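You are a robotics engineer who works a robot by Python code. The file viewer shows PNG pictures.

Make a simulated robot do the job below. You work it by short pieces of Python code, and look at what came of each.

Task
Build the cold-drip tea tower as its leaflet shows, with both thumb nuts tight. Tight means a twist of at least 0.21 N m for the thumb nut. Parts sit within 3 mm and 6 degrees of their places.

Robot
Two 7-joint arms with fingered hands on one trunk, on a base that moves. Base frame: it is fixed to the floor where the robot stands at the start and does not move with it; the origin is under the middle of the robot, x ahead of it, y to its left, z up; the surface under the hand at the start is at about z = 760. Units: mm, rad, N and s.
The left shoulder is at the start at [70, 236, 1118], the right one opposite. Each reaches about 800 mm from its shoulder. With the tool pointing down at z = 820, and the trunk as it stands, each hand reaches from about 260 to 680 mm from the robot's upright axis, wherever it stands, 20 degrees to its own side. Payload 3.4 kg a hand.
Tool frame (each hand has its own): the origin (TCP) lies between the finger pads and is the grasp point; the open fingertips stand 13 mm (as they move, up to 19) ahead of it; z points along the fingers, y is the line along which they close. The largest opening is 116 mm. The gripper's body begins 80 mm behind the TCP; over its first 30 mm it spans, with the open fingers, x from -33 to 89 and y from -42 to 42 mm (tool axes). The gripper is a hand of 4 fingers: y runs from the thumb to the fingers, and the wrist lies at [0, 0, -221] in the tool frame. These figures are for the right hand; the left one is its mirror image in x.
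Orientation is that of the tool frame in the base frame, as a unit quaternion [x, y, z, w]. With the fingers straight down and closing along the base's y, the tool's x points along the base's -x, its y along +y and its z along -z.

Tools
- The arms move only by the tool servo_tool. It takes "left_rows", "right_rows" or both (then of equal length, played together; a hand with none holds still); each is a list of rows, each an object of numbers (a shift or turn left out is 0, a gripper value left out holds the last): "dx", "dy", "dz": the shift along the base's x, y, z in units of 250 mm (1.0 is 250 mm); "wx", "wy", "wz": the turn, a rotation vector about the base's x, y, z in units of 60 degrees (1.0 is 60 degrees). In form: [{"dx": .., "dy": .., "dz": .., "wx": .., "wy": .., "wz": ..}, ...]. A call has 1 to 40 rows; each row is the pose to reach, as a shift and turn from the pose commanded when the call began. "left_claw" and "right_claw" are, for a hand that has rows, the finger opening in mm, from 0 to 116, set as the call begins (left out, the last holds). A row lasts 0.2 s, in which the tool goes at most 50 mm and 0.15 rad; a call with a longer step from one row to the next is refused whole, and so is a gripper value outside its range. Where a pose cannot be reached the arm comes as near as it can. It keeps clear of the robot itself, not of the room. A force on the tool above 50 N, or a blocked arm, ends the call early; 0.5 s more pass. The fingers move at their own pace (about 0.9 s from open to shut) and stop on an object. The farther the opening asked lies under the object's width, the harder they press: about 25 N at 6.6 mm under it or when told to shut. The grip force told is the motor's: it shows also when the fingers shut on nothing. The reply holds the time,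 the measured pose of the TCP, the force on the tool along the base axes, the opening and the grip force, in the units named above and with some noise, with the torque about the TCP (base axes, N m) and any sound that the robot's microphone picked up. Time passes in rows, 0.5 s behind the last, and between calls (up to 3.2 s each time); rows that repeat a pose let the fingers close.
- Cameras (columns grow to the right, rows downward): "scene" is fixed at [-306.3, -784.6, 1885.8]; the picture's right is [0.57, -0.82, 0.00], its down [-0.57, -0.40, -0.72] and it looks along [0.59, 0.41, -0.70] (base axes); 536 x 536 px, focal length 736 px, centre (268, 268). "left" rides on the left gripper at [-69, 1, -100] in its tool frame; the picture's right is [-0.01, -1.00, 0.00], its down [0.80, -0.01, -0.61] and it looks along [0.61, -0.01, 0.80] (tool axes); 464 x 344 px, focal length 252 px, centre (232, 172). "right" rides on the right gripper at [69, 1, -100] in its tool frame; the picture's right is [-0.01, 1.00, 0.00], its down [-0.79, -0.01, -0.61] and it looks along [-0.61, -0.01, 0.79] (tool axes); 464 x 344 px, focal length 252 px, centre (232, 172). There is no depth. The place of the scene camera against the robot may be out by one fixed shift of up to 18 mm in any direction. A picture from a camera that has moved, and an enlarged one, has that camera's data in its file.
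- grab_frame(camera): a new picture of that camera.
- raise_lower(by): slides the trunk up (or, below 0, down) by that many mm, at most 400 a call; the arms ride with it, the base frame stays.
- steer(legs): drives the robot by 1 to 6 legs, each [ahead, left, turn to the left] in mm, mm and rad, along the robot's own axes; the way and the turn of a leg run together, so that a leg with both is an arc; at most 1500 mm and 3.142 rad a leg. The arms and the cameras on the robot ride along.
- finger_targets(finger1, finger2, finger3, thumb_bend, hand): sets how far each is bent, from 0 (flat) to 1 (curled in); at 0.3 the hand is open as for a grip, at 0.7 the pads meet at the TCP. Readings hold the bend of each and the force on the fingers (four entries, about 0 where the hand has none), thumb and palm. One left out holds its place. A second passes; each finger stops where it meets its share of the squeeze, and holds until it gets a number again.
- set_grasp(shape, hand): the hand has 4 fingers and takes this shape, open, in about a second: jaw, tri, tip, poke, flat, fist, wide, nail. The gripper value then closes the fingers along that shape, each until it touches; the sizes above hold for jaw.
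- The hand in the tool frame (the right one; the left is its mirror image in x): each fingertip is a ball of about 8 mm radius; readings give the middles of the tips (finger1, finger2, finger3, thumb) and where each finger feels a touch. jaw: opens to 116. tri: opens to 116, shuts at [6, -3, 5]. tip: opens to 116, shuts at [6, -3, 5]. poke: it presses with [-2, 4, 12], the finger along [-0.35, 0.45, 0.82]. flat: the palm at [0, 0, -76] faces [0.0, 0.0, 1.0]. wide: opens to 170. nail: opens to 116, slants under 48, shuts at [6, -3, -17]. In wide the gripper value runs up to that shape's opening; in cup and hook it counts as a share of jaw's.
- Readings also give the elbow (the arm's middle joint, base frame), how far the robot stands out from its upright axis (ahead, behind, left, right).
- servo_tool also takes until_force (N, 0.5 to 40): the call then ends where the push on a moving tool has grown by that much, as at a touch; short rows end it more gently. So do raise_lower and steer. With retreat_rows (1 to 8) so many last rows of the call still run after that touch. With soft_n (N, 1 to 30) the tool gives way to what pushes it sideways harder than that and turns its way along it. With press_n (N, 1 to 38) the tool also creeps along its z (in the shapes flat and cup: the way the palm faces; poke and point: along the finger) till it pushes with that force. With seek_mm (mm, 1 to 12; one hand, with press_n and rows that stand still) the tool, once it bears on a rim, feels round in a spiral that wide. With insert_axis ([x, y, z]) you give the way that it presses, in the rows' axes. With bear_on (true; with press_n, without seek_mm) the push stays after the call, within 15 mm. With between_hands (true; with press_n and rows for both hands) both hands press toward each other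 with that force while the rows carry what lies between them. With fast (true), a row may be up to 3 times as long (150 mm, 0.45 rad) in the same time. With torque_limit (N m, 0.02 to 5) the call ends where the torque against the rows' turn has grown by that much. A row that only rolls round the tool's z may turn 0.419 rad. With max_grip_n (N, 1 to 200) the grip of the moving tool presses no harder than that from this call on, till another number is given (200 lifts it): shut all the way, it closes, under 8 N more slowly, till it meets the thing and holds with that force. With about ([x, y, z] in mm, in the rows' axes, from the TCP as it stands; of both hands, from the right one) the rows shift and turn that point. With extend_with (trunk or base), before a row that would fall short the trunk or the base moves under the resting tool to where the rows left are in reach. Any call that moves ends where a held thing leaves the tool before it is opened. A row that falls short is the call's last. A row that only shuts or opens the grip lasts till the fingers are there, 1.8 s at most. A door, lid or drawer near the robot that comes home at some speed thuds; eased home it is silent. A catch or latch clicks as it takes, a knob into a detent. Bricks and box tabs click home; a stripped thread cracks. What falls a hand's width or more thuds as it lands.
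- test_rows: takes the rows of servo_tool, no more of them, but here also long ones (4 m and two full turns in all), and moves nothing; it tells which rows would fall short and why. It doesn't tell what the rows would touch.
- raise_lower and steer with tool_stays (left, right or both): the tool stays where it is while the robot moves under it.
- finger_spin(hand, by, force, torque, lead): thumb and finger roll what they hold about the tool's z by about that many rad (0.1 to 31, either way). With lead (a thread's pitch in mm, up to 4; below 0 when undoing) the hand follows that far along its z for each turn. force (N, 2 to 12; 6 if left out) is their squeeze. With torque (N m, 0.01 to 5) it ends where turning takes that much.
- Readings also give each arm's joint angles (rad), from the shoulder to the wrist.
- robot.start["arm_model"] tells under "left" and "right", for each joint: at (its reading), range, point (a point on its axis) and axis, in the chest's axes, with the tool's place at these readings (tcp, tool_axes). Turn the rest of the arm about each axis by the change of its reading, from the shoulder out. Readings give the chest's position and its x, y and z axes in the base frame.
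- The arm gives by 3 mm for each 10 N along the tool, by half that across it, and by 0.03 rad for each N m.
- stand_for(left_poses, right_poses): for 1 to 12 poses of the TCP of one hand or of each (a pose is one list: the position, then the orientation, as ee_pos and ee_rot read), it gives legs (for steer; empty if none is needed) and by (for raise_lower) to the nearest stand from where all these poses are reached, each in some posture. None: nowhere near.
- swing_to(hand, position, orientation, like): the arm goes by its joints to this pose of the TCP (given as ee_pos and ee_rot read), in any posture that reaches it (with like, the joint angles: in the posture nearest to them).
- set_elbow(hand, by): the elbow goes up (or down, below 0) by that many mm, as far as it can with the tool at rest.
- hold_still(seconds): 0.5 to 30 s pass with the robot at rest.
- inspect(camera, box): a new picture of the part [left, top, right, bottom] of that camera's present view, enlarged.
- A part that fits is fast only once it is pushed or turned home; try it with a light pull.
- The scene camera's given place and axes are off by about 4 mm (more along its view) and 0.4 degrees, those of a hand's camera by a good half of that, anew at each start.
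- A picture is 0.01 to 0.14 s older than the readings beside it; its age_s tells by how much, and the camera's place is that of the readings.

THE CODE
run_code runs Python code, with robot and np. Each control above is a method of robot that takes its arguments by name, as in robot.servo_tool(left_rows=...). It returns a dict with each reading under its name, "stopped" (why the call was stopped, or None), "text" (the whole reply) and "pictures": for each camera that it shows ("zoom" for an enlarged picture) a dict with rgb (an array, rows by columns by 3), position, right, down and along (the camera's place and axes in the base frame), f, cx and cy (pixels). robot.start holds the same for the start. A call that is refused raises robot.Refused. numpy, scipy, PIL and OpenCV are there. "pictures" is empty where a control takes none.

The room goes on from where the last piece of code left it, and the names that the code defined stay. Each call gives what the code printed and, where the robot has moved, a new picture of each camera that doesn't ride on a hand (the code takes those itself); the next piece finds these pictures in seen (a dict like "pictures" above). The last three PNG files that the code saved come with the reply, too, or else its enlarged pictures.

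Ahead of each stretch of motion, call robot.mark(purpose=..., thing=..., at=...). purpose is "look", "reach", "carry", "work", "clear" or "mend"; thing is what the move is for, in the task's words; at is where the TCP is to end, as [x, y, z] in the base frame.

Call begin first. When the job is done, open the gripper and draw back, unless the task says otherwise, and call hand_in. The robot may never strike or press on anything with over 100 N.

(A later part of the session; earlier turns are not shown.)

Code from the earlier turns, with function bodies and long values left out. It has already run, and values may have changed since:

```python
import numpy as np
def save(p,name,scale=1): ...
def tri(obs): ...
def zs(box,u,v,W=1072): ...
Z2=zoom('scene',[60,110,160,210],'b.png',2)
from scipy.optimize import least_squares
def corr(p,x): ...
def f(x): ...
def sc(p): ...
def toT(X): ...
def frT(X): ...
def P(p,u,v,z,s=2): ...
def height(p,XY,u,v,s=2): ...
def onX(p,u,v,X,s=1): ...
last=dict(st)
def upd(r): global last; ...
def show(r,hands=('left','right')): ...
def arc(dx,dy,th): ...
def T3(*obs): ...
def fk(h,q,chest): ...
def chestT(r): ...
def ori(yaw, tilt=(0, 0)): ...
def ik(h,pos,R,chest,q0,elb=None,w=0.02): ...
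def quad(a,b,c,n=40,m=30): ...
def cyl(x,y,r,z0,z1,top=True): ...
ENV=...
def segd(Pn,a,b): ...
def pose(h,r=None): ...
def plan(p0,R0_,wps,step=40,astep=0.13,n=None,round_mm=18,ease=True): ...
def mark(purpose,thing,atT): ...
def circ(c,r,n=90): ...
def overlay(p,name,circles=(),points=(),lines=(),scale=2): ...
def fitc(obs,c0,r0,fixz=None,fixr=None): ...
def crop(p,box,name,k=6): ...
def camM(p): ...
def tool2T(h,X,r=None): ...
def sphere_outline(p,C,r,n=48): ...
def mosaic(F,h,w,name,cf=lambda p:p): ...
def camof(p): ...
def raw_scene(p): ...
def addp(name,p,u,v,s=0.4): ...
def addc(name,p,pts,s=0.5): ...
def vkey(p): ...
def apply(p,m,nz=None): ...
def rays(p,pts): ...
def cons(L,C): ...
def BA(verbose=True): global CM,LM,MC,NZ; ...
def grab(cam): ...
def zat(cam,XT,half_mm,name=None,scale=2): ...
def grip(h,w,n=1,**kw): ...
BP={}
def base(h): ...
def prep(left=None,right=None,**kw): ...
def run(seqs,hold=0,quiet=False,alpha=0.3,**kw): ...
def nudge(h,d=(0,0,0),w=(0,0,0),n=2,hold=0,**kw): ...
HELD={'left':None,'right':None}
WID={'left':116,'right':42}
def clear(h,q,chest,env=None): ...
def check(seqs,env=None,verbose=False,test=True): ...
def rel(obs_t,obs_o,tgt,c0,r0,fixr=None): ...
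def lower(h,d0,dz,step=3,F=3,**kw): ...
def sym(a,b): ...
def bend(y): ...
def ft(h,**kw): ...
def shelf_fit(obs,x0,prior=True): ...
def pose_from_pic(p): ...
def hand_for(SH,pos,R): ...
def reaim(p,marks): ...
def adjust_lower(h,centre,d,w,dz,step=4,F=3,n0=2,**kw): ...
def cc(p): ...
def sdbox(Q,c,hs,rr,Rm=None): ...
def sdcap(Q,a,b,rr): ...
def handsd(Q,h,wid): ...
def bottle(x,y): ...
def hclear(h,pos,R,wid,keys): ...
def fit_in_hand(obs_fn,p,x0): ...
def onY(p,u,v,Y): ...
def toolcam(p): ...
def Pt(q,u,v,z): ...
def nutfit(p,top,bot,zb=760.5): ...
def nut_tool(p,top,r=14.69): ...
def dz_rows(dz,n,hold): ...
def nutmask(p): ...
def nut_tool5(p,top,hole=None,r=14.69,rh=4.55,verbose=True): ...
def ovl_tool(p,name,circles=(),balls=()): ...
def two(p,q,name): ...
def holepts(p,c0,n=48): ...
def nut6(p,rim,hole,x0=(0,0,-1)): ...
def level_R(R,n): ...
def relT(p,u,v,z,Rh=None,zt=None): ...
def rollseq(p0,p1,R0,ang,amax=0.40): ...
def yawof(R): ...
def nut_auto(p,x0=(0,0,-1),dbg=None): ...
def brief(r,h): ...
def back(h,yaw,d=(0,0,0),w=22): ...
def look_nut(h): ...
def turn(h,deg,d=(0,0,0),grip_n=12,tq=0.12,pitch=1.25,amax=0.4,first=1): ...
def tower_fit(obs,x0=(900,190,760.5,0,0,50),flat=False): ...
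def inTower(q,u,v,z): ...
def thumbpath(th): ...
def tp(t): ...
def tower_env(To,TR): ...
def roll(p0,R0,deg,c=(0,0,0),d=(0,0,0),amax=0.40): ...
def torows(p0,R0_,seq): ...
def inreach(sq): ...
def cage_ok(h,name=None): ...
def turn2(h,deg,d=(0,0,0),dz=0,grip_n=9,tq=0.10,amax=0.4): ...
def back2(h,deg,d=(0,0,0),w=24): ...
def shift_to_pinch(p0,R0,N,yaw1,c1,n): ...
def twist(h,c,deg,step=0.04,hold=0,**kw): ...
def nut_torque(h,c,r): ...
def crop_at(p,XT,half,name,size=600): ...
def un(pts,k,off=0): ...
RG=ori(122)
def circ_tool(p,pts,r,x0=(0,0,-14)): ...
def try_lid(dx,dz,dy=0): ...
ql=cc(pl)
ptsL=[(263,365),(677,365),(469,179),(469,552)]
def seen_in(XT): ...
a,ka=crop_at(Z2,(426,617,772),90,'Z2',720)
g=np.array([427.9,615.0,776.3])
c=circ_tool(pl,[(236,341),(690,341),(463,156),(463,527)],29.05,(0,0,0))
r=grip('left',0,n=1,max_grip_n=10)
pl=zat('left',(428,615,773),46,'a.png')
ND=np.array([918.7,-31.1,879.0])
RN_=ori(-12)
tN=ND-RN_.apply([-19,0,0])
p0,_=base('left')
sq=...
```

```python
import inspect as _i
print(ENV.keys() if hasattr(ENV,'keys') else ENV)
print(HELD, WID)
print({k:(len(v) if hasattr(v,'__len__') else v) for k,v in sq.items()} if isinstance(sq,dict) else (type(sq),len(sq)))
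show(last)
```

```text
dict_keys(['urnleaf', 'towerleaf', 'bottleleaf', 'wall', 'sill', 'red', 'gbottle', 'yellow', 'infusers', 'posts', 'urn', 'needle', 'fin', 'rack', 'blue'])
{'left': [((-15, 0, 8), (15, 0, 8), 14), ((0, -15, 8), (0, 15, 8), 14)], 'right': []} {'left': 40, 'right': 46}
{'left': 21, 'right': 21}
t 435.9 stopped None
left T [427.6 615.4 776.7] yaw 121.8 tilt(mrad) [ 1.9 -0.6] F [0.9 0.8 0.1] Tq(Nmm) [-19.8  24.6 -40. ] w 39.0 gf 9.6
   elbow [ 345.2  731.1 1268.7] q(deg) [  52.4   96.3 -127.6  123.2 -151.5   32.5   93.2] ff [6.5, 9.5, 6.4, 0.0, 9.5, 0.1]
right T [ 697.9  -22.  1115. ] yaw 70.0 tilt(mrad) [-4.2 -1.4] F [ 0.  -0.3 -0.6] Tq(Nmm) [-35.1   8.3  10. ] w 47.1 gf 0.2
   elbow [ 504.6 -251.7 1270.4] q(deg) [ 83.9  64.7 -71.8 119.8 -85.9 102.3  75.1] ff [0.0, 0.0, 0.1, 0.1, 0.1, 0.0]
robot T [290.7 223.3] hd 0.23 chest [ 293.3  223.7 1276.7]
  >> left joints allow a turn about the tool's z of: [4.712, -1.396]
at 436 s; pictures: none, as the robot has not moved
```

```python
import dis
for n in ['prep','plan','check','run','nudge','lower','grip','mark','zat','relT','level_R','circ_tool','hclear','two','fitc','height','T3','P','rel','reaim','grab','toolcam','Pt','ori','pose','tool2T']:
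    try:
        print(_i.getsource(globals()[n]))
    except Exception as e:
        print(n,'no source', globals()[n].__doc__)
from PIL import Image
p=grab('left'); s=grab('scene')
Image.fromarray(p['rgb']).resize((928,688),Image.BICUBIC).save('a.png')
Image.fromarray(s['rgb']).resize((1072,1072),Image.BICUBIC).save('b.png')
for k,v in ENV.items(): print(k,v)
```

```text
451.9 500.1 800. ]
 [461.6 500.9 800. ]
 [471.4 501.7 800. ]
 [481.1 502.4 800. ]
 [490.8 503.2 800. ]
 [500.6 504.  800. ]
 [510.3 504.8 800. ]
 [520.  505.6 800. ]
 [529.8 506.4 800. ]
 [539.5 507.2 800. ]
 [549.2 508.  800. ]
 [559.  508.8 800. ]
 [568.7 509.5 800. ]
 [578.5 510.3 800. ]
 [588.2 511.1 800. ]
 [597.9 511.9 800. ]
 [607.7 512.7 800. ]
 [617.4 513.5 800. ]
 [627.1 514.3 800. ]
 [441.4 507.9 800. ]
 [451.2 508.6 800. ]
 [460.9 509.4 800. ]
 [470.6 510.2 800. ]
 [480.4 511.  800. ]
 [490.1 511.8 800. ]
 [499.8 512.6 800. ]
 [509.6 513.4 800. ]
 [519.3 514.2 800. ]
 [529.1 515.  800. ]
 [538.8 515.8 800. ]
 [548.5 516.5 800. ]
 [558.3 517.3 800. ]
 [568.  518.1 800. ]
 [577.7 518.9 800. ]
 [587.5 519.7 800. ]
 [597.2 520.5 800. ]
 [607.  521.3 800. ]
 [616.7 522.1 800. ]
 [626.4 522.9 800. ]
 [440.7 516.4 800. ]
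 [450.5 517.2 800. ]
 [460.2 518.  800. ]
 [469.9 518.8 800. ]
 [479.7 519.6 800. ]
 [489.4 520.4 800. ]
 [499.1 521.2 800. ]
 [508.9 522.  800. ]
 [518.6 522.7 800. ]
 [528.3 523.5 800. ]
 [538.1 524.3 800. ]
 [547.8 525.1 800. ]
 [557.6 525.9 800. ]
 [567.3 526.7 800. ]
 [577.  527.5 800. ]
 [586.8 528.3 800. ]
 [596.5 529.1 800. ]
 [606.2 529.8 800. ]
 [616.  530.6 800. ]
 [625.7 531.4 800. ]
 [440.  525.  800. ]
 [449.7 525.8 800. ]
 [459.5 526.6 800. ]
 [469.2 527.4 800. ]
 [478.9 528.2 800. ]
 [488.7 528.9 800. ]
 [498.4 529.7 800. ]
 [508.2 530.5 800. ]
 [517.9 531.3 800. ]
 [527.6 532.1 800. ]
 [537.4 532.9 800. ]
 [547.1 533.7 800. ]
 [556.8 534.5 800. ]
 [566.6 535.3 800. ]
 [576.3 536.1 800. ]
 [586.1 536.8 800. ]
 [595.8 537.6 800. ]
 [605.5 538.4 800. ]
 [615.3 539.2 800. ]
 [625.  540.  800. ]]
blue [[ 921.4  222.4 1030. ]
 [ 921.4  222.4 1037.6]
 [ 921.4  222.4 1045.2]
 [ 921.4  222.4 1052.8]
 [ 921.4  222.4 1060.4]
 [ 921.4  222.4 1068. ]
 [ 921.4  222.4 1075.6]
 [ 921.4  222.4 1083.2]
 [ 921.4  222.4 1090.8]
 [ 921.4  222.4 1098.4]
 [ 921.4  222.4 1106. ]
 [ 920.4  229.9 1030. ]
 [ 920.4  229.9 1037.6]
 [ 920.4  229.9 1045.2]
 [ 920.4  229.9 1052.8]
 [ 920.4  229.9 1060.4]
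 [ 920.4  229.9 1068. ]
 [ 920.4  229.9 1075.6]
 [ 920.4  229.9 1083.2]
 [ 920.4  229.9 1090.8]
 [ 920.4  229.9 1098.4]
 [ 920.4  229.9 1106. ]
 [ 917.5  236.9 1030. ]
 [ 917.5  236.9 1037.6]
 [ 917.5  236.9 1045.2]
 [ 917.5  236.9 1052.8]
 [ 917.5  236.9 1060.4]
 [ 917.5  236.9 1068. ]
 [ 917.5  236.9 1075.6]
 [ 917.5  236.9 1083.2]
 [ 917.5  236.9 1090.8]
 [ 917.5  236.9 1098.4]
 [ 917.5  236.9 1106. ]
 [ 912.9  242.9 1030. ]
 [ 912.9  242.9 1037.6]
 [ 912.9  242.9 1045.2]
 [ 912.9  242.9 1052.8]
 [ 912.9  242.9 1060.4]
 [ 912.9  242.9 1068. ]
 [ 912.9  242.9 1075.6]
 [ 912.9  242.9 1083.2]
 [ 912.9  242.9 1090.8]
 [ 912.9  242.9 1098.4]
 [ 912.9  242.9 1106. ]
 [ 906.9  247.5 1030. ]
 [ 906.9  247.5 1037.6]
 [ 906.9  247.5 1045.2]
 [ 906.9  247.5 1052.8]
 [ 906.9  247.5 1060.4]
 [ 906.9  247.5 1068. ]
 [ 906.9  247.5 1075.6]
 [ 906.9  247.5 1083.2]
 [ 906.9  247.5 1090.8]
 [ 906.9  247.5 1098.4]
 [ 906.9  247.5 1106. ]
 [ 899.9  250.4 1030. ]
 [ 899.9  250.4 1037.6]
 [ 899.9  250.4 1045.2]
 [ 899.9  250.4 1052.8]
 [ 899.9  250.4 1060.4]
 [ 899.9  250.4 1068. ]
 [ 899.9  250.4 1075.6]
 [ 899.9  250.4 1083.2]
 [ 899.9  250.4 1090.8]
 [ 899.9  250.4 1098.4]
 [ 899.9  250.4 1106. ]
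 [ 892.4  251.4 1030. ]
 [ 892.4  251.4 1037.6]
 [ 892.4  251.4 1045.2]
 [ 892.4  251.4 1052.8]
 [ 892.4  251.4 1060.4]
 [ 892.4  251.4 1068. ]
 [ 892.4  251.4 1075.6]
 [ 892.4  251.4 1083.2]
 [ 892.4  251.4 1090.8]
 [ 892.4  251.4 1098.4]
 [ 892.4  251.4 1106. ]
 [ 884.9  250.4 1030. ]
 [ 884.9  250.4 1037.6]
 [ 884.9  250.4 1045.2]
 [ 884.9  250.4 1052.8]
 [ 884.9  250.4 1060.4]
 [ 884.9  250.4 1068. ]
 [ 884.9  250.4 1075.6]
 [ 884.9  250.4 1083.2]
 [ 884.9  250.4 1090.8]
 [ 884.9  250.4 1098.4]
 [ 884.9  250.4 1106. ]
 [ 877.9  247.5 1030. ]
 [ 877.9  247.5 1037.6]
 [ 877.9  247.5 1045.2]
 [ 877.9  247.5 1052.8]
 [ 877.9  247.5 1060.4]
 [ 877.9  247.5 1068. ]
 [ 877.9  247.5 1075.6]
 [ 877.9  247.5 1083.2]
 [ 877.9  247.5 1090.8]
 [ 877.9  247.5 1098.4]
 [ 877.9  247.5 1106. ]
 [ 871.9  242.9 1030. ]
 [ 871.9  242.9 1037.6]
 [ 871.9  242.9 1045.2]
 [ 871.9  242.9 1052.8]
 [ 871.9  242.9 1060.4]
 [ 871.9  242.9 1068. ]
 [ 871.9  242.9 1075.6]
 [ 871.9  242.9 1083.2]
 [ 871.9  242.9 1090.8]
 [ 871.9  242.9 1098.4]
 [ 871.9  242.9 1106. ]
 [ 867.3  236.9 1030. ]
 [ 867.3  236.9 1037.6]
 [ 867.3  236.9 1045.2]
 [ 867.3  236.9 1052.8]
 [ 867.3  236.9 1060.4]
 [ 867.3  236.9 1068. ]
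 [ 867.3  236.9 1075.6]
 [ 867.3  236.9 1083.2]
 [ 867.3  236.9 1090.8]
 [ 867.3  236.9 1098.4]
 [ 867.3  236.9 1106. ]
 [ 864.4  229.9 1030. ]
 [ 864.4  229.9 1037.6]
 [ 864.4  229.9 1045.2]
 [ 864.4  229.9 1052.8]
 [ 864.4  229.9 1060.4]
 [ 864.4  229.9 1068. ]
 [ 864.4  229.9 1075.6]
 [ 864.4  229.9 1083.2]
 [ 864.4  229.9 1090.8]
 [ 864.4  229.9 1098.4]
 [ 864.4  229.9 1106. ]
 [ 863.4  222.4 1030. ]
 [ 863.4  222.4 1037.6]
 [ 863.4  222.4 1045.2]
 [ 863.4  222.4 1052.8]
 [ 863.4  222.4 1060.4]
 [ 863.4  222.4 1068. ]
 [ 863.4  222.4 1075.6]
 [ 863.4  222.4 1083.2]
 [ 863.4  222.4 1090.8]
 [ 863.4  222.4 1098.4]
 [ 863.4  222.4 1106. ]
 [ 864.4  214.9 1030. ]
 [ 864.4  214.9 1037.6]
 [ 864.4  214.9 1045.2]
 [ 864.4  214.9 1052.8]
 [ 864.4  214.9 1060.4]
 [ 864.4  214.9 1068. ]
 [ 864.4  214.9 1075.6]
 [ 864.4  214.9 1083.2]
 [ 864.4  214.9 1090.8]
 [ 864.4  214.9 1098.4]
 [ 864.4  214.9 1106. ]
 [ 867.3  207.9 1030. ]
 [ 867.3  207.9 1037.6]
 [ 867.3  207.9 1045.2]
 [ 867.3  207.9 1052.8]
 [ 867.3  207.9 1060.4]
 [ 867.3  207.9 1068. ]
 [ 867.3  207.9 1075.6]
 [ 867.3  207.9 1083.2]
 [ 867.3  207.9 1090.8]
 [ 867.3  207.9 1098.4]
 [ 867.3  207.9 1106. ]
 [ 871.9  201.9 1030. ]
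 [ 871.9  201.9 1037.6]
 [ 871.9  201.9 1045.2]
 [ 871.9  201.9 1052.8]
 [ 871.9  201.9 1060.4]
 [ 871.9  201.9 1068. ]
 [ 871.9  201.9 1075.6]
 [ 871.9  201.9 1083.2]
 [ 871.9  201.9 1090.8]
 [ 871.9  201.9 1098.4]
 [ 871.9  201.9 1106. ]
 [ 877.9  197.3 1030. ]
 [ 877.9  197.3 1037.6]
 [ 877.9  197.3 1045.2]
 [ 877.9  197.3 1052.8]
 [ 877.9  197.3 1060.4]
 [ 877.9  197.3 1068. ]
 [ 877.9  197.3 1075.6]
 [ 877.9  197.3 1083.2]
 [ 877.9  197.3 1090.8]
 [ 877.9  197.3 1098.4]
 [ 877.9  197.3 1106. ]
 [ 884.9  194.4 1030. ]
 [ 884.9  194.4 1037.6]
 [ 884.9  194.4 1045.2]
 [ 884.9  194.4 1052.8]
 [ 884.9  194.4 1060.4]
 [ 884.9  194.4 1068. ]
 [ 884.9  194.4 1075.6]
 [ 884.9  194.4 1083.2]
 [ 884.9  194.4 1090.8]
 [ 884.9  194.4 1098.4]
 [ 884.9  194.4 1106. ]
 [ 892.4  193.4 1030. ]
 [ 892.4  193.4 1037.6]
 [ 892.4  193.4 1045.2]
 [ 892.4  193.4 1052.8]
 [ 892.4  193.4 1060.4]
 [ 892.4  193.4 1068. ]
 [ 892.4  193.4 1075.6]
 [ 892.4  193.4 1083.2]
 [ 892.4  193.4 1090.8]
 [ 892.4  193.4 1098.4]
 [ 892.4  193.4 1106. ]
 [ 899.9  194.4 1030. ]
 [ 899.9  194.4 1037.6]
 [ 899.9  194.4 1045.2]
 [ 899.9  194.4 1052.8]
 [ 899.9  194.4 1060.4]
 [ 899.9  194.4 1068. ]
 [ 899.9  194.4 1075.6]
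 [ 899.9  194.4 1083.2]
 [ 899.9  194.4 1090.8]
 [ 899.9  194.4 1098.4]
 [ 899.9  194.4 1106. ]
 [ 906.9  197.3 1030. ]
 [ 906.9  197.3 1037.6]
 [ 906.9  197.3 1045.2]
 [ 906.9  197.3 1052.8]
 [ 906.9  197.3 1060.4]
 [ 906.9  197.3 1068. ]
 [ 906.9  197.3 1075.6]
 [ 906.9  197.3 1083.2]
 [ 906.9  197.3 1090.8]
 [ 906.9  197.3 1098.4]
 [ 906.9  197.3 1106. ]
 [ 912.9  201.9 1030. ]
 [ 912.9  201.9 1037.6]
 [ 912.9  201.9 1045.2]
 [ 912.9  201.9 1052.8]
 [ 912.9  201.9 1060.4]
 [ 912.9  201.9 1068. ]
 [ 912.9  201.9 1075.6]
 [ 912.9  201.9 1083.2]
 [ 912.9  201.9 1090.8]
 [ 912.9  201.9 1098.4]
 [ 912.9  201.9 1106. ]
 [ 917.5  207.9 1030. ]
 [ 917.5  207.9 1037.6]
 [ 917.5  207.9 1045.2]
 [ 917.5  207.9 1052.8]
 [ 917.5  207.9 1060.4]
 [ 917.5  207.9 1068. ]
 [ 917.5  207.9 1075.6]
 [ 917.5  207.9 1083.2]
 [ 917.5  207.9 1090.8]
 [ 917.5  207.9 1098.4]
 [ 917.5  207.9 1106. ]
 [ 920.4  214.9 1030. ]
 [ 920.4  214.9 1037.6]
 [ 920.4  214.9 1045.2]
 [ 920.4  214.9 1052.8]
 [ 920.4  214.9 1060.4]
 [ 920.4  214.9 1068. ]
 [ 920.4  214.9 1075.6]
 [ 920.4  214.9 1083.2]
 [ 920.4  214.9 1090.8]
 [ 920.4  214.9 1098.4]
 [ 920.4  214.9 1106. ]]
at 436 s; pictures: a.png, b.png
```

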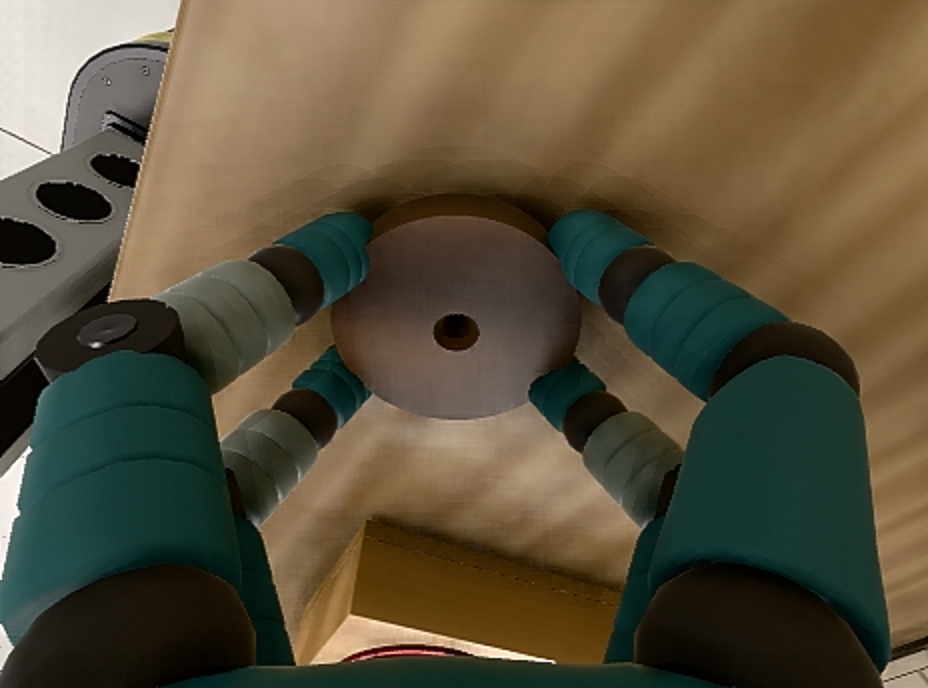

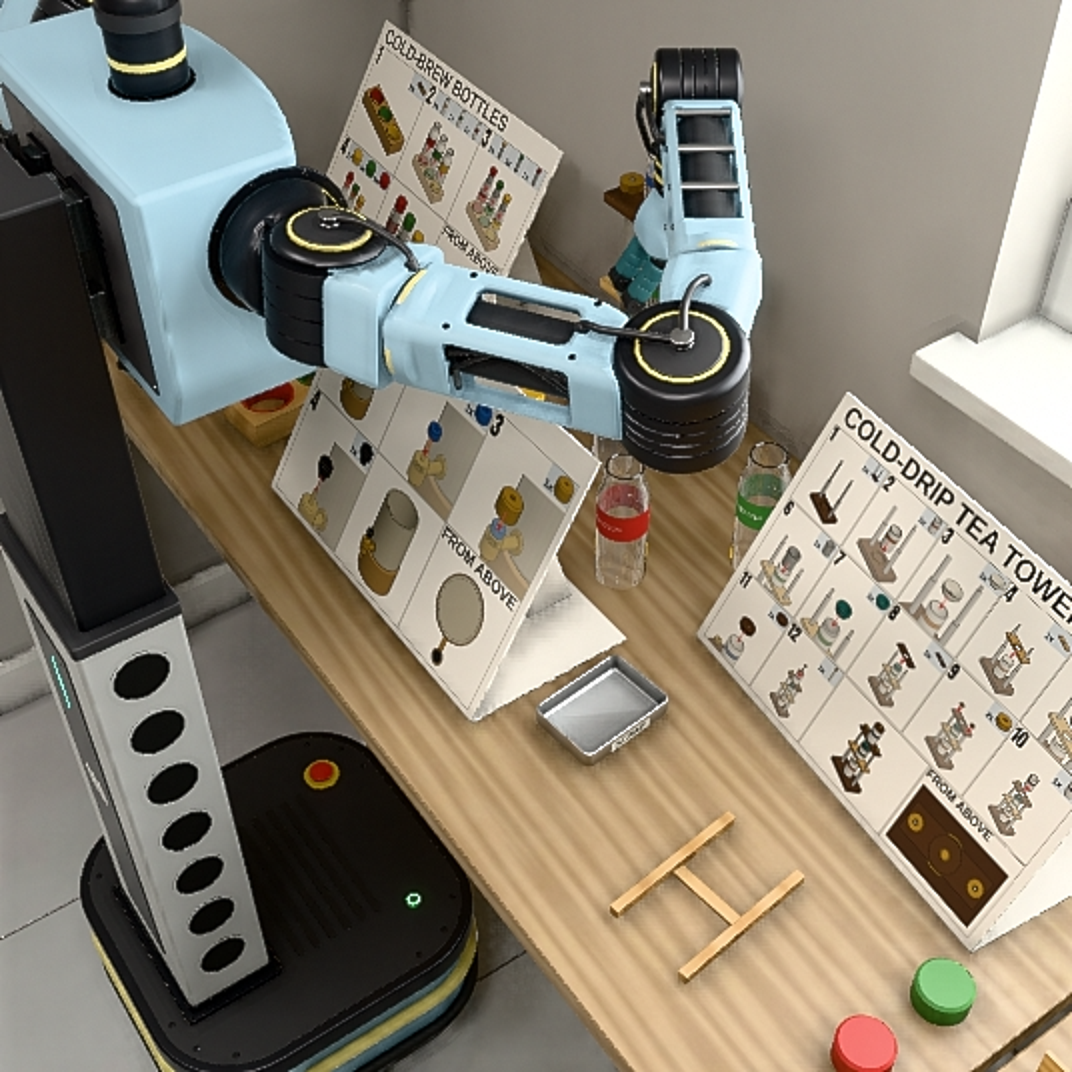

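```python
print([ (np.round(p,0).tolist()) for p,R in sq['left']])
print([ (np.round(p,0).tolist()) for p,R in sq['right']][::5])
mark('carry','brown lid',(892.4,222.4,1117.5))
r=run(sq,right_claw=30)
p=grab('left'); q=grab('right'); two(p,q,'a.png')
```

```text
[[429.0, 615.0, 796.0], [441.0, 610.0, 832.0], [468.0, 601.0, 859.0], [500.0, 596.0, 883.0], [532.0, 592.0, 906.0], [557.0, 586.0, 936.0], [576.0, 579.0, 970.0], [596.0, 572.0, 1004.0], [615.0, 565.0, 1039.0], [635.0, 551.0, 1068.0], [655.0, 522.0, 1084.0], [675.0, 490.0, 1099.0], [695.0, 459.0, 1114.0], [715.0, 428.0, 1129.0], [735.0, 397.0, 1144.0], [755.0, 363.0, 1149.0], [774.0, 328.0, 1149.0], [793.0, 293.0, 1150.0], [813.0, 258.0, 1151.0], [826.0, 233.0, 1152.0], [832.0, 222.0, 1152.0]]
[[702.0, -22.0, 1115.0], [738.0, -23.0, 1115.0], [774.0, -25.0, 1115.0], [811.0, -26.0, 1115.0], [840.0, -27.0, 1115.0]]
t 441.7 stopped None
left T [ 829.1  224.8 1150.4] yaw 122.0 tilt(mrad) [-1.2  2.5] F [-0.2 -0.4 -0.4] Tq(Nmm) [-14.2 -47.9   0. ] w 39.8 gf 9.8
   elbow [ 633.4  453.7 1314.2] q(deg) [ 96.3   5.1 -80.8  60.5 -89.5 101.5  87.8] ff [5.9, 11.2, 6.8, 0.0, 11.4, 0.0]
right T [ 840.6  -26.7 1114.7] yaw -12.0 tilt(mrad) [ 2.4 -5.8] F [ 0.4 -0.3  0.5] Tq(Nmm) [30.5 32.7  0. ] w 29.0 gf 0.0
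   elbow [ 582.2 -179.4 1273.4] q(deg) [ 86.4  42.9 -73.8  80.8 -95.4 103.  138.9] ff [0.0, 0.0, 0.1, 0.1, 0.0, 0.0]
robot T [290.7 223.3] hd 0.23 chest [ 296.1  221.  1278.8]
  >> left joints allow a turn about the tool's z of: [4.538, -1.396]
  >> right joints allow a turn about the tool's z of: [0.524, -5.411]
at 442 s; pictures: scene, a.png
```

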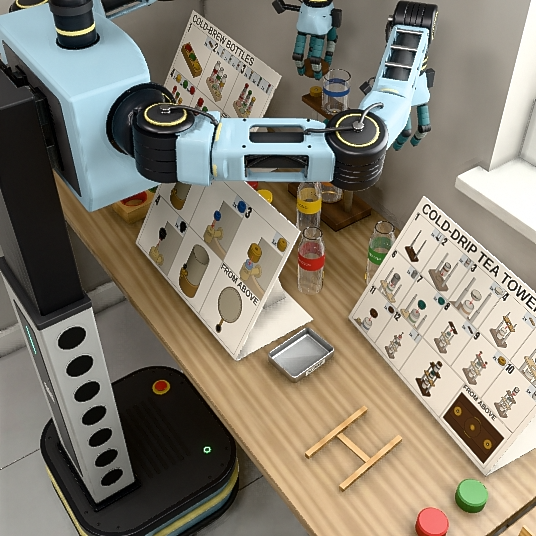

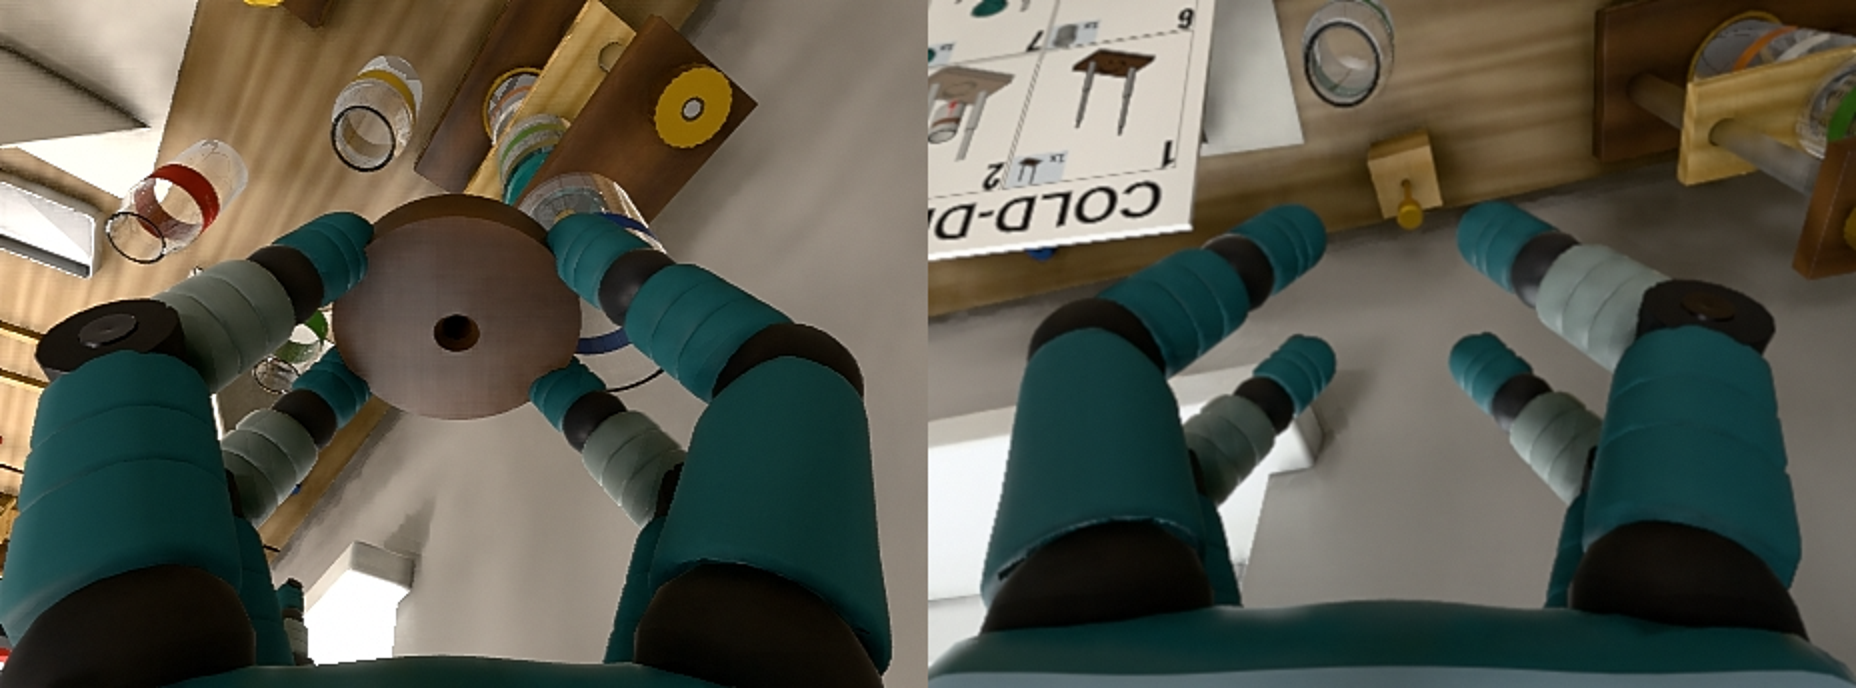

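```python
r=upd(robot.steer(legs=[[61,0,0]])); BP.clear(); show(r)
p=grab('left'); q=grab('right'); two(p,q,'a.png')
ps=zat('scene',(892,222,1110),70,'b.png')
pq=zat('right',(918.7,-31,860),70,'c.png')
```

```text
t 443.8 stopped None
left T [ 891.8  223.3 1150.9] yaw 122.0 tilt(mrad) [-1.2  2.5] F [ 0.4  0.  -0.5] Tq(Nmm) [-18.7  -7.  -30. ] w 39.8 gf 9.9
   elbow [ 696.9  454.4 1314.9] q(deg) [ 96.4   5.  -80.8  60.2 -89.5 101.5  87.7] ff [5.9, 11.0, 6.5, 0.0, 11.3, 0.0]
right T [ 900.5  -26.8 1114.7] yaw -12.0 tilt(mrad) [ 2.4 -5.8] F [-0.5  0.7 -0.1] Tq(Nmm) [ -7.   18.7 -10. ] w 29.0 gf 0.0
   elbow [ 642.9 -179.8 1273.9] q(deg) [ 86.4  42.8 -73.9  80.7 -95.4 103.  138.8] ff [0.0, 0.0, 0.0, 0.0, 0.0, 0.0]
robot T [350.1 222.3] hd 0.29 chest [ 356.9  221.4 1277.1]
at 444 s; pictures: scene, a.png, b.png, c.png
```

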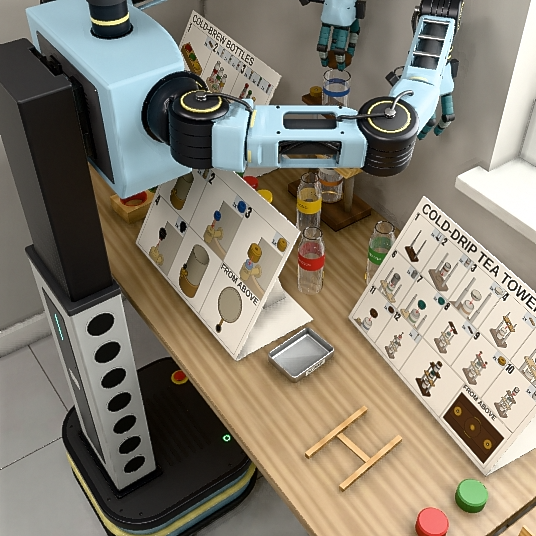

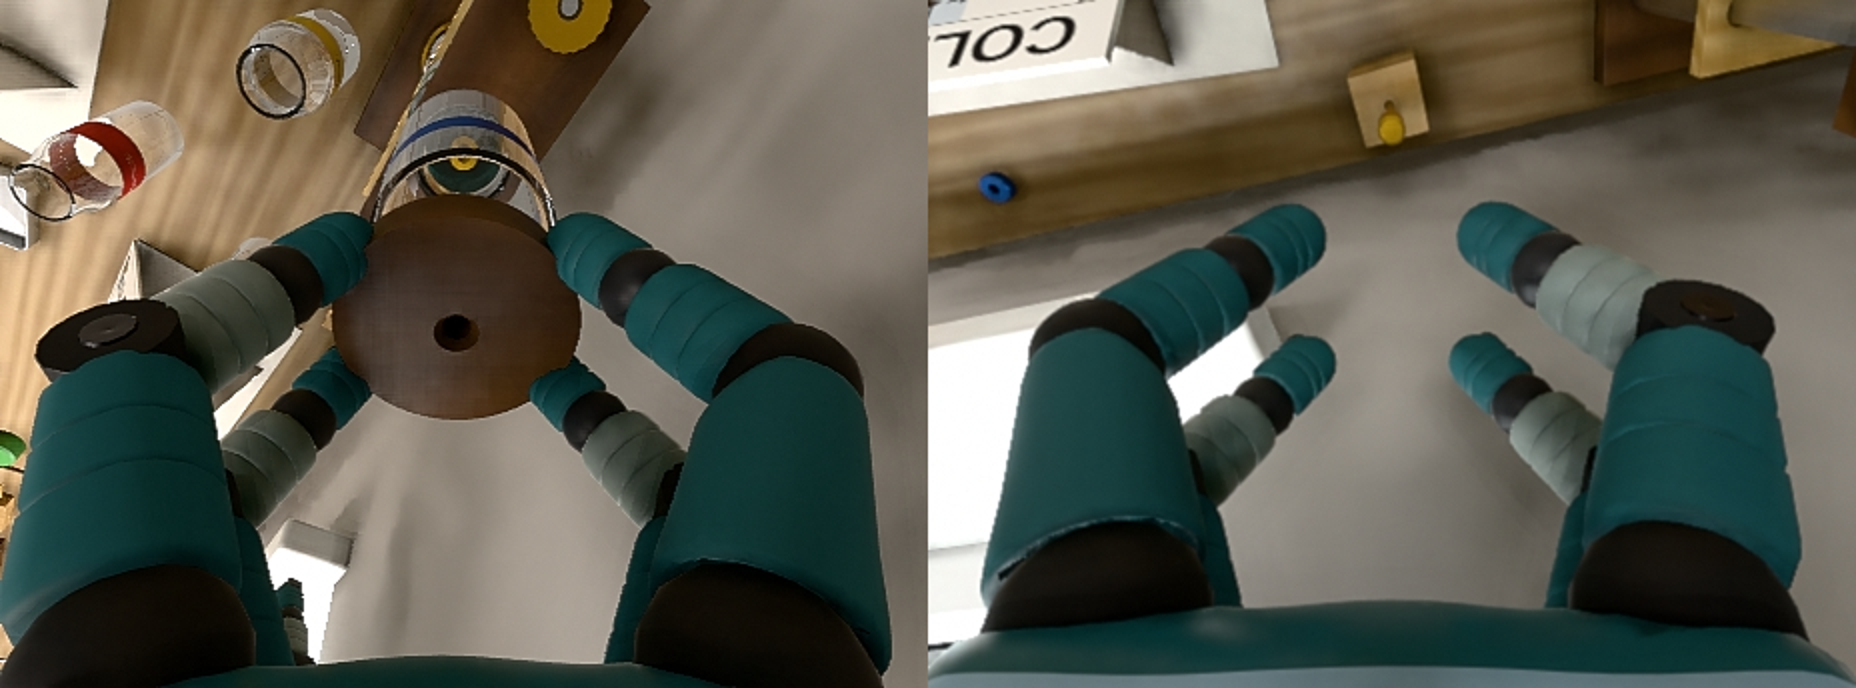

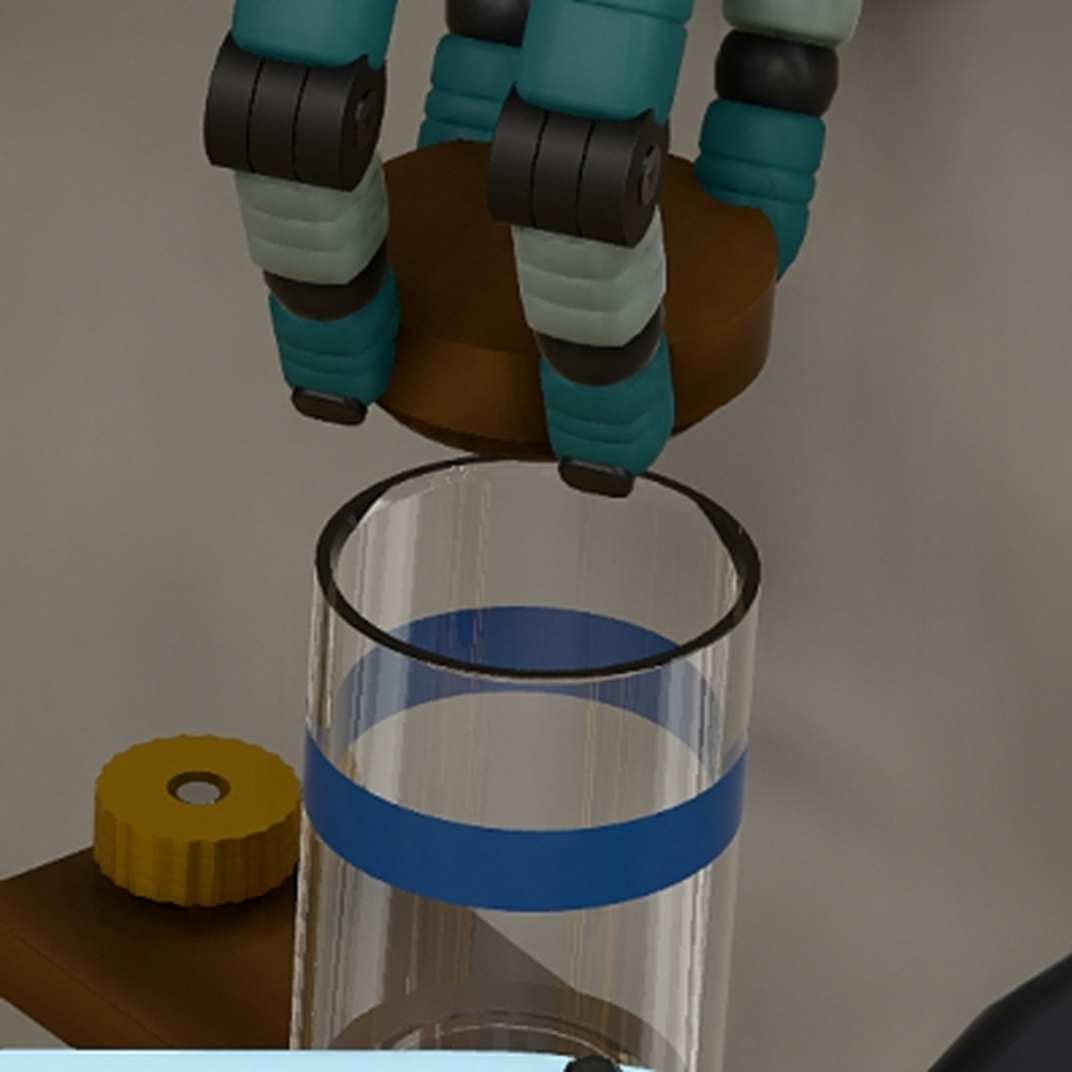

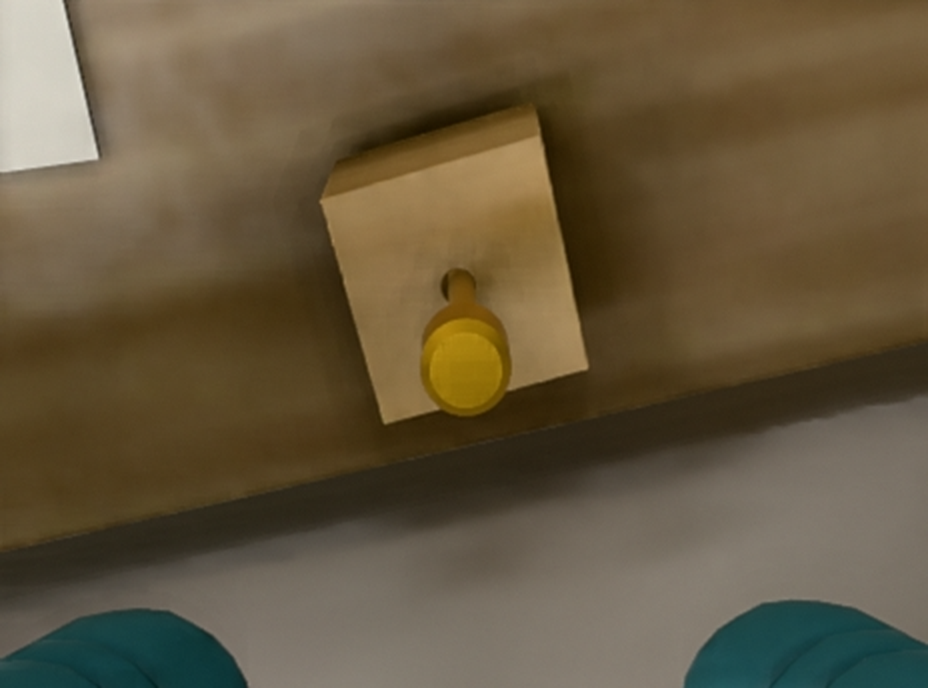

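```python
pl=dict(robot.inspect(camera='left',box=[140,30,320,163])['pictures']['zoom']); pl['cam']='left'; pl['rd']=last; save(pl,'a.png',2)
pl2=dict(robot.inspect(camera='left',box=[140,85,320,218])['pictures']['zoom']); pl2['cam']='left'; pl2['rd']=last; save(pl2,'b.png',2)
```

```text
at 444 s; pictures: a.png, b.png
```

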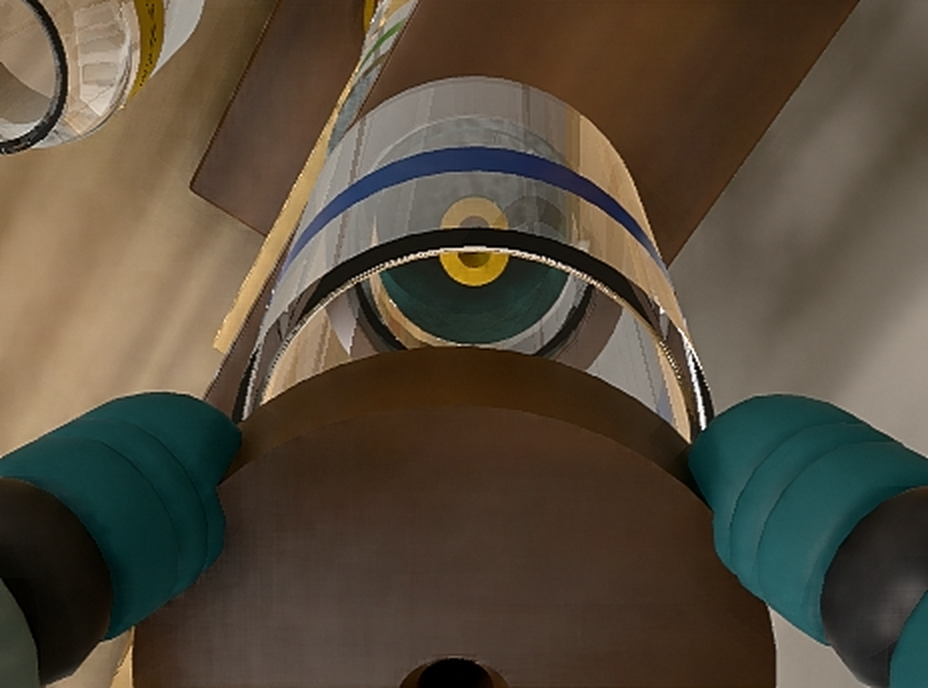

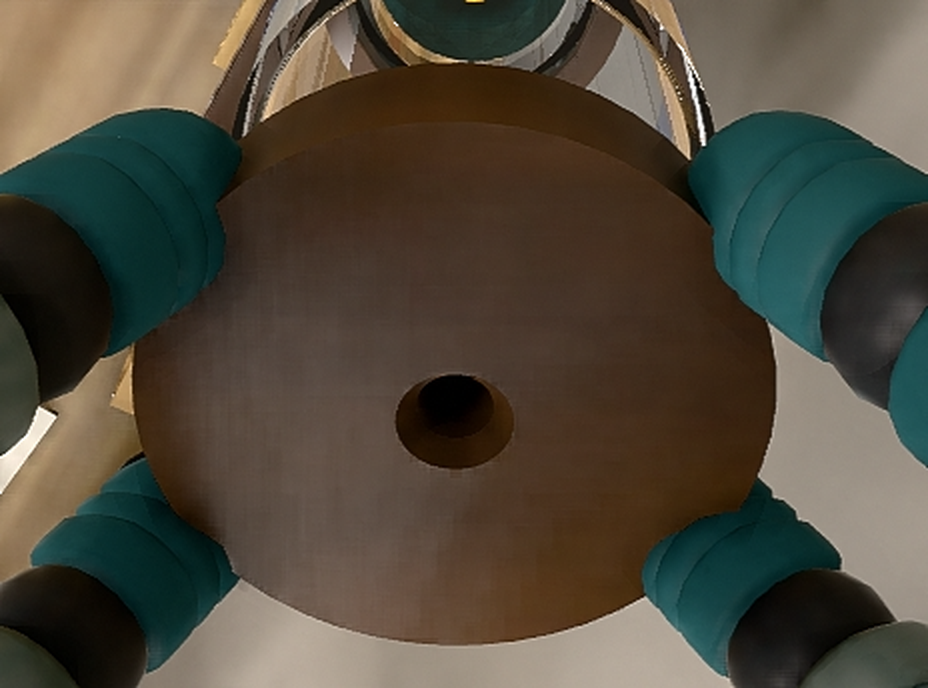

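```python
rim=[(474,228),(400,238),(340,265),(300,297),(550,240),(610,272),(650,312),(690,368),(713,420),(258,360),(235,415)]
def fitrel(p,pts,z,r=None):
    X=np.array([relT(p,u,v,z)[:2] for u,v in pts])
    s=least_squares(lambda x:np.hypot(*(X-x[:2]).T)-(r if r else x[2]),[0,0,29.]); print('z',z,s.x.round(2),'rms %.2f'%np.sqrt(np.mean(s.fun**2))); return s.x
for z in (1104,1106,1108): fitrel(pl,rim,z)
lidp=[(455,122),(350,137),(270,172),(560,137),(640,170),(776,380),(770,450),(600,617),(455,645),(300,610),(134,380),(141,440)]
xl=circ_tool(pl2,lidp,29.05,(0,0,0))
print('lid rel TCP',pose('left')[1].apply(xl).round(2))
qh=toolcam(pl2); print('hole',Pt(qh,455,421,xl[2]))
# brass seat
for z in (1019,1024,1030): print(z,relT(pl,474,242,z).round(1))
# scene: rim and lid
rs=[(316,560),(761,572),(540,678),(420,652),(660,660),(350,610),(735,620),(420,465),(690,487)]
x1=fitc([(ps,rs)],(892,222,1106),29.1,fixz=1106)
ls=[(779,255),(740,195),(460,139),(400,152),(500,350),(420,337),(690,331),(750,302)]
x2=fitc([(ps,ls)],(892,222,1151),29.05,fixz=1151.1)
```

```text
z 1104 [ 1.8  0.3 28.5] rms 0.31
z 1106 [ 1.2  1.1 28.1] rms 0.31
z 1108 [ 0.7  1.9 27.8] rms 0.31
circle in tool [1.14, -0.27, -0.01] rms 0.16
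lid rel TCP [ 0.8 -0.8  0. ]
hole [ 1.  -0.1 -0. ]
1019 [   0.8    2.4 -131.9]
1024 [  -0.     3.6 -126.9]
1030 [  -1.     5.1 -120.9]
circle [884.34, 204.33, 1106.0, 28.05] rms 0.31
circle [881.65, 204.65, 1151.1, 28.44] rms 0.48
at 444 s; pictures: none, as the robot has not moved
```

```python
pT,RL=pose('left'); lidc=pT+RL.apply(xl)
qs=cc(ps)
def res(x):
    e=[]
    q2=dict(qs); q2['position']=qs['position']+qs['right']*x[4]+qs['down']*x[5]
    for u,v in rs: X=P(q2,u,v,x[2]); e.append((np.hypot(X[0]-x[0],X[1]-x[1])-x[3])*0.7)
    for u,v in ls: X=P(q2,u,v,lidc[2]); e.append((np.hypot(X[0]-lidc[0],X[1]-lidc[1])-29.05)*0.7)
    for u,v in rim: X=pT+relT(pl,u,v,x[2]); e.append(np.hypot(X[0]-x[0],X[1]-x[1])-x[3])
    return e
s=least_squares(res,[892,222,1106,29,0,0]); print(s.x.round(2),np.round(s.fun,1)); print('rim-lid',(s.x[:3]-lidc).round(2),lidc)
```

```text
[ 894.   223.1 1104.8   28.9    2.2    2.1] [-0.4  0.3  0.4 -0.7  0.  -1.   0.2 -0.3 -0.  -0.  -0.9 -0.   0.6 -0.   1.  -0.6 -0.1  0.6  0.6  0.4  0.2  0.5  0.1 -0.6 -0.5  0.1 -0.4 -0.1]
rim-lid [  1.3   0.7 -46.1] [ 892.6  222.4 1150.9]
at 444 s; pictures: none, as the robot has not moved
```

```python
p0,R0=pose('left'); 
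tgt=p0+np.array([1.6,0.3,0]); tgt[2]=1126
BP['left']=(p0,R0)
seq=[(p0+(tgt-p0)*np.array([min(1,f*2),min(1,f*2),f]),RG) for f in (0.3,0.65,0.9,1.0)]
r=run({'left':seq})
ps=zat('scene',(892,222,1110),50,'b.png')
pl=dict(robot.inspect(camera='left',box=[140,45,320,178])['pictures']['zoom']); pl['cam']='left'; pl['rd']=last; save(pl,'a.png',2)
```

```text
t 445.3 stopped None
left T [ 891.7  224.7 1126.5] yaw 122.0 tilt(mrad) [-1.2  2.5] F [0.2 0.7 0.7] Tq(Nmm) [ 25.7 -11.8 -20. ] w 39.9 gf 9.7
   elbow [ 697.8  459.9 1298.3] q(deg) [ 93.9   5.8 -82.1  61.7 -90.7  99.1  88.1] ff [5.8, 11.0, 6.5, 0.0, 11.3, 0.0]
robot T [350.1 222.3] hd 0.29 chest [ 356.6  221.4 1277.1]
  >> left joints allow a turn about the tool's z of: [4.538, -1.396]
at 445 s; pictures: scene, b.png, a.png
```

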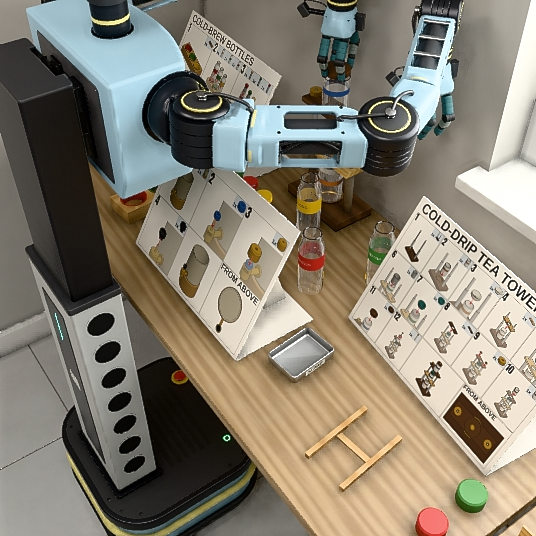

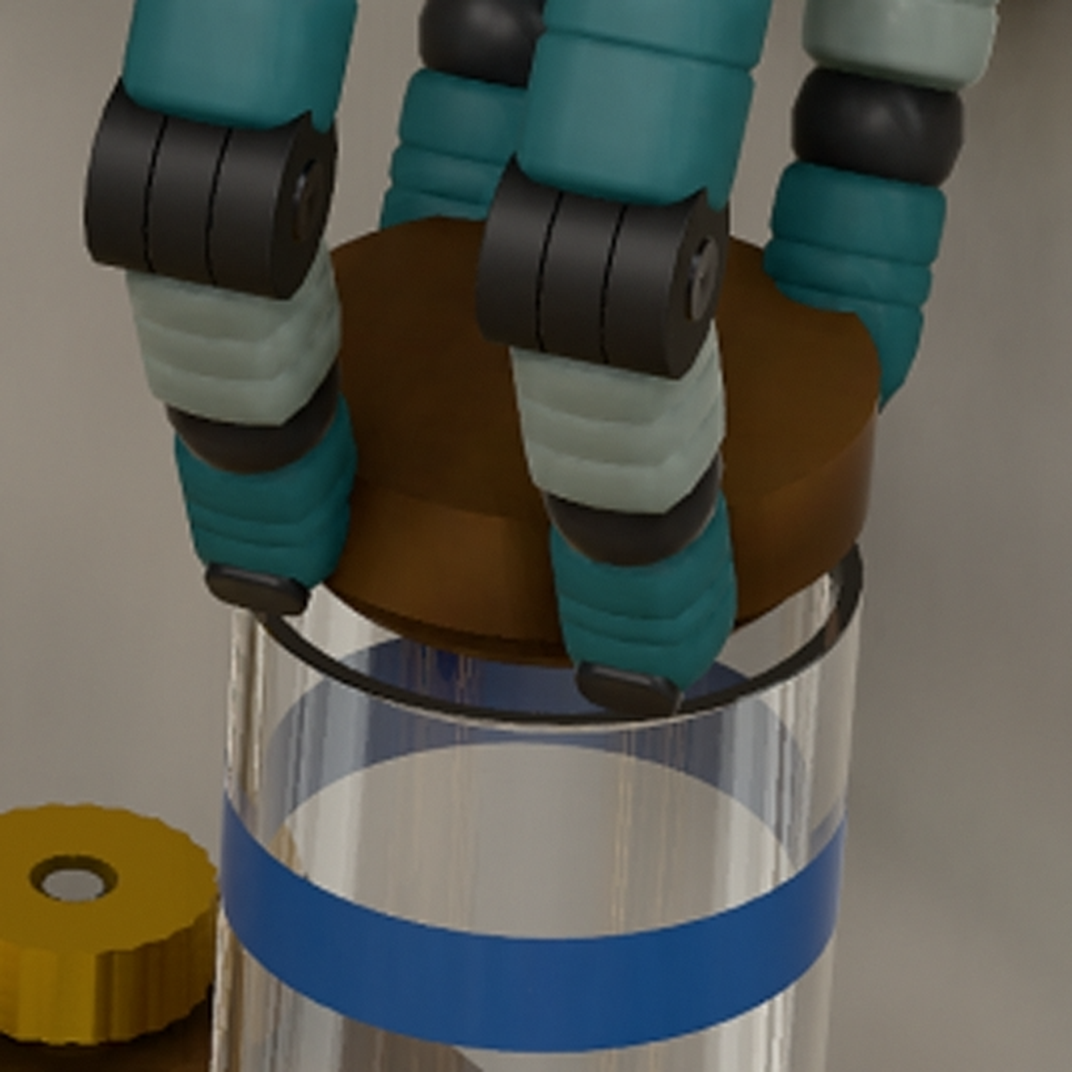

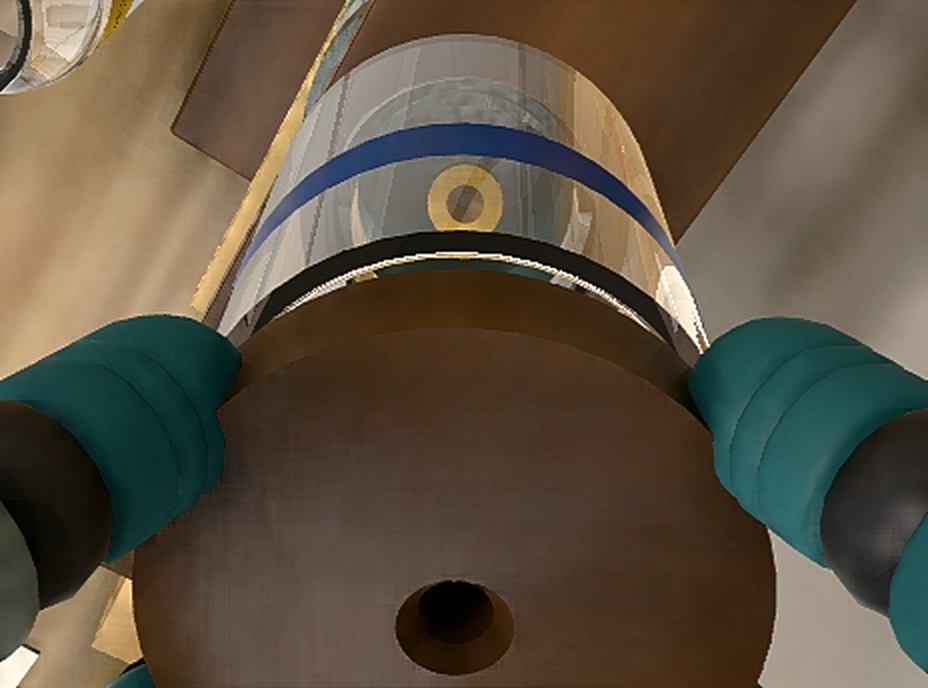

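```python
rim=[(465,231),(400,237),(330,262),(270,297),(228,337),(530,237),(600,263),(660,300),(702,347)]
for z in (1104,1105,1106): fitrel(pl,rim,z,28.9)
print('lid rel',pose('left')[1].apply(xl).round(2))
print(relT(pl,465,202,1022).round(1))
for z in (1026.6,): fitrel(pl,[(465,34),(400,44),(340,77),(530,44),(590,80)],z,28.9)
```

```text
z 1104 [ 1.2 -0.4 29. ] rms 0.19
z 1105 [ 1.  -0.2 29. ] rms 0.15
z 1106 [ 0.9  0.1 29. ] rms 0.12
lid rel [ 0.8 -0.8  0. ]
[  -1.7    3.7 -104.5]
z 1026.6 [ 0.4  0.3 29. ] rms 0.10
at 445 s; pictures: none, as the robot has not moved
```

```python
r=lower('left',(0.1,0.3),13,step=2.6,F=2.5)
ps=zat('scene',(892,222,1110),50,'b.png')
pl=dict(robot.inspect(camera='left',box=[140,45,320,178])['pictures']['zoom']); pl['cam']='left'; pl['rd']=last; save(pl,'a.png',2)
```

```text
t 447.0 stopped stopped in row 5 (left hand): the force on the tool changed by as much as was asked; the commanded pose now lies on the row's line, as far along as the tool got
left T [ 890.5  224.8 1116.7] yaw 122.0 tilt(mrad) [-1.2  2.5] F [-1.1 -0.2  0.4] Tq(Nmm) [ 12.9  -5.9 -10. ] w 40.3 gf 10.0
   elbow [ 697.5  460.6 1298.9] q(deg) [ 93.1   6.2 -82.5  62.5 -91.   98.2  88.4] ff [5.8, 11.4, 6.8, 0.1, 11.5, 0.0]
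robot T [350.1 222.3] hd 0.29 chest [ 356.7  221.5 1277.1]
  >> left joints allow a turn about the tool's z of: [4.538, -1.396]
  >> stopped in row 5 (left hand): the force on the tool changed by as much as was asked; the commanded pose now lies on the row's line, as far along as the tool got
at 447 s; pictures: scene, b.png, a.png
```

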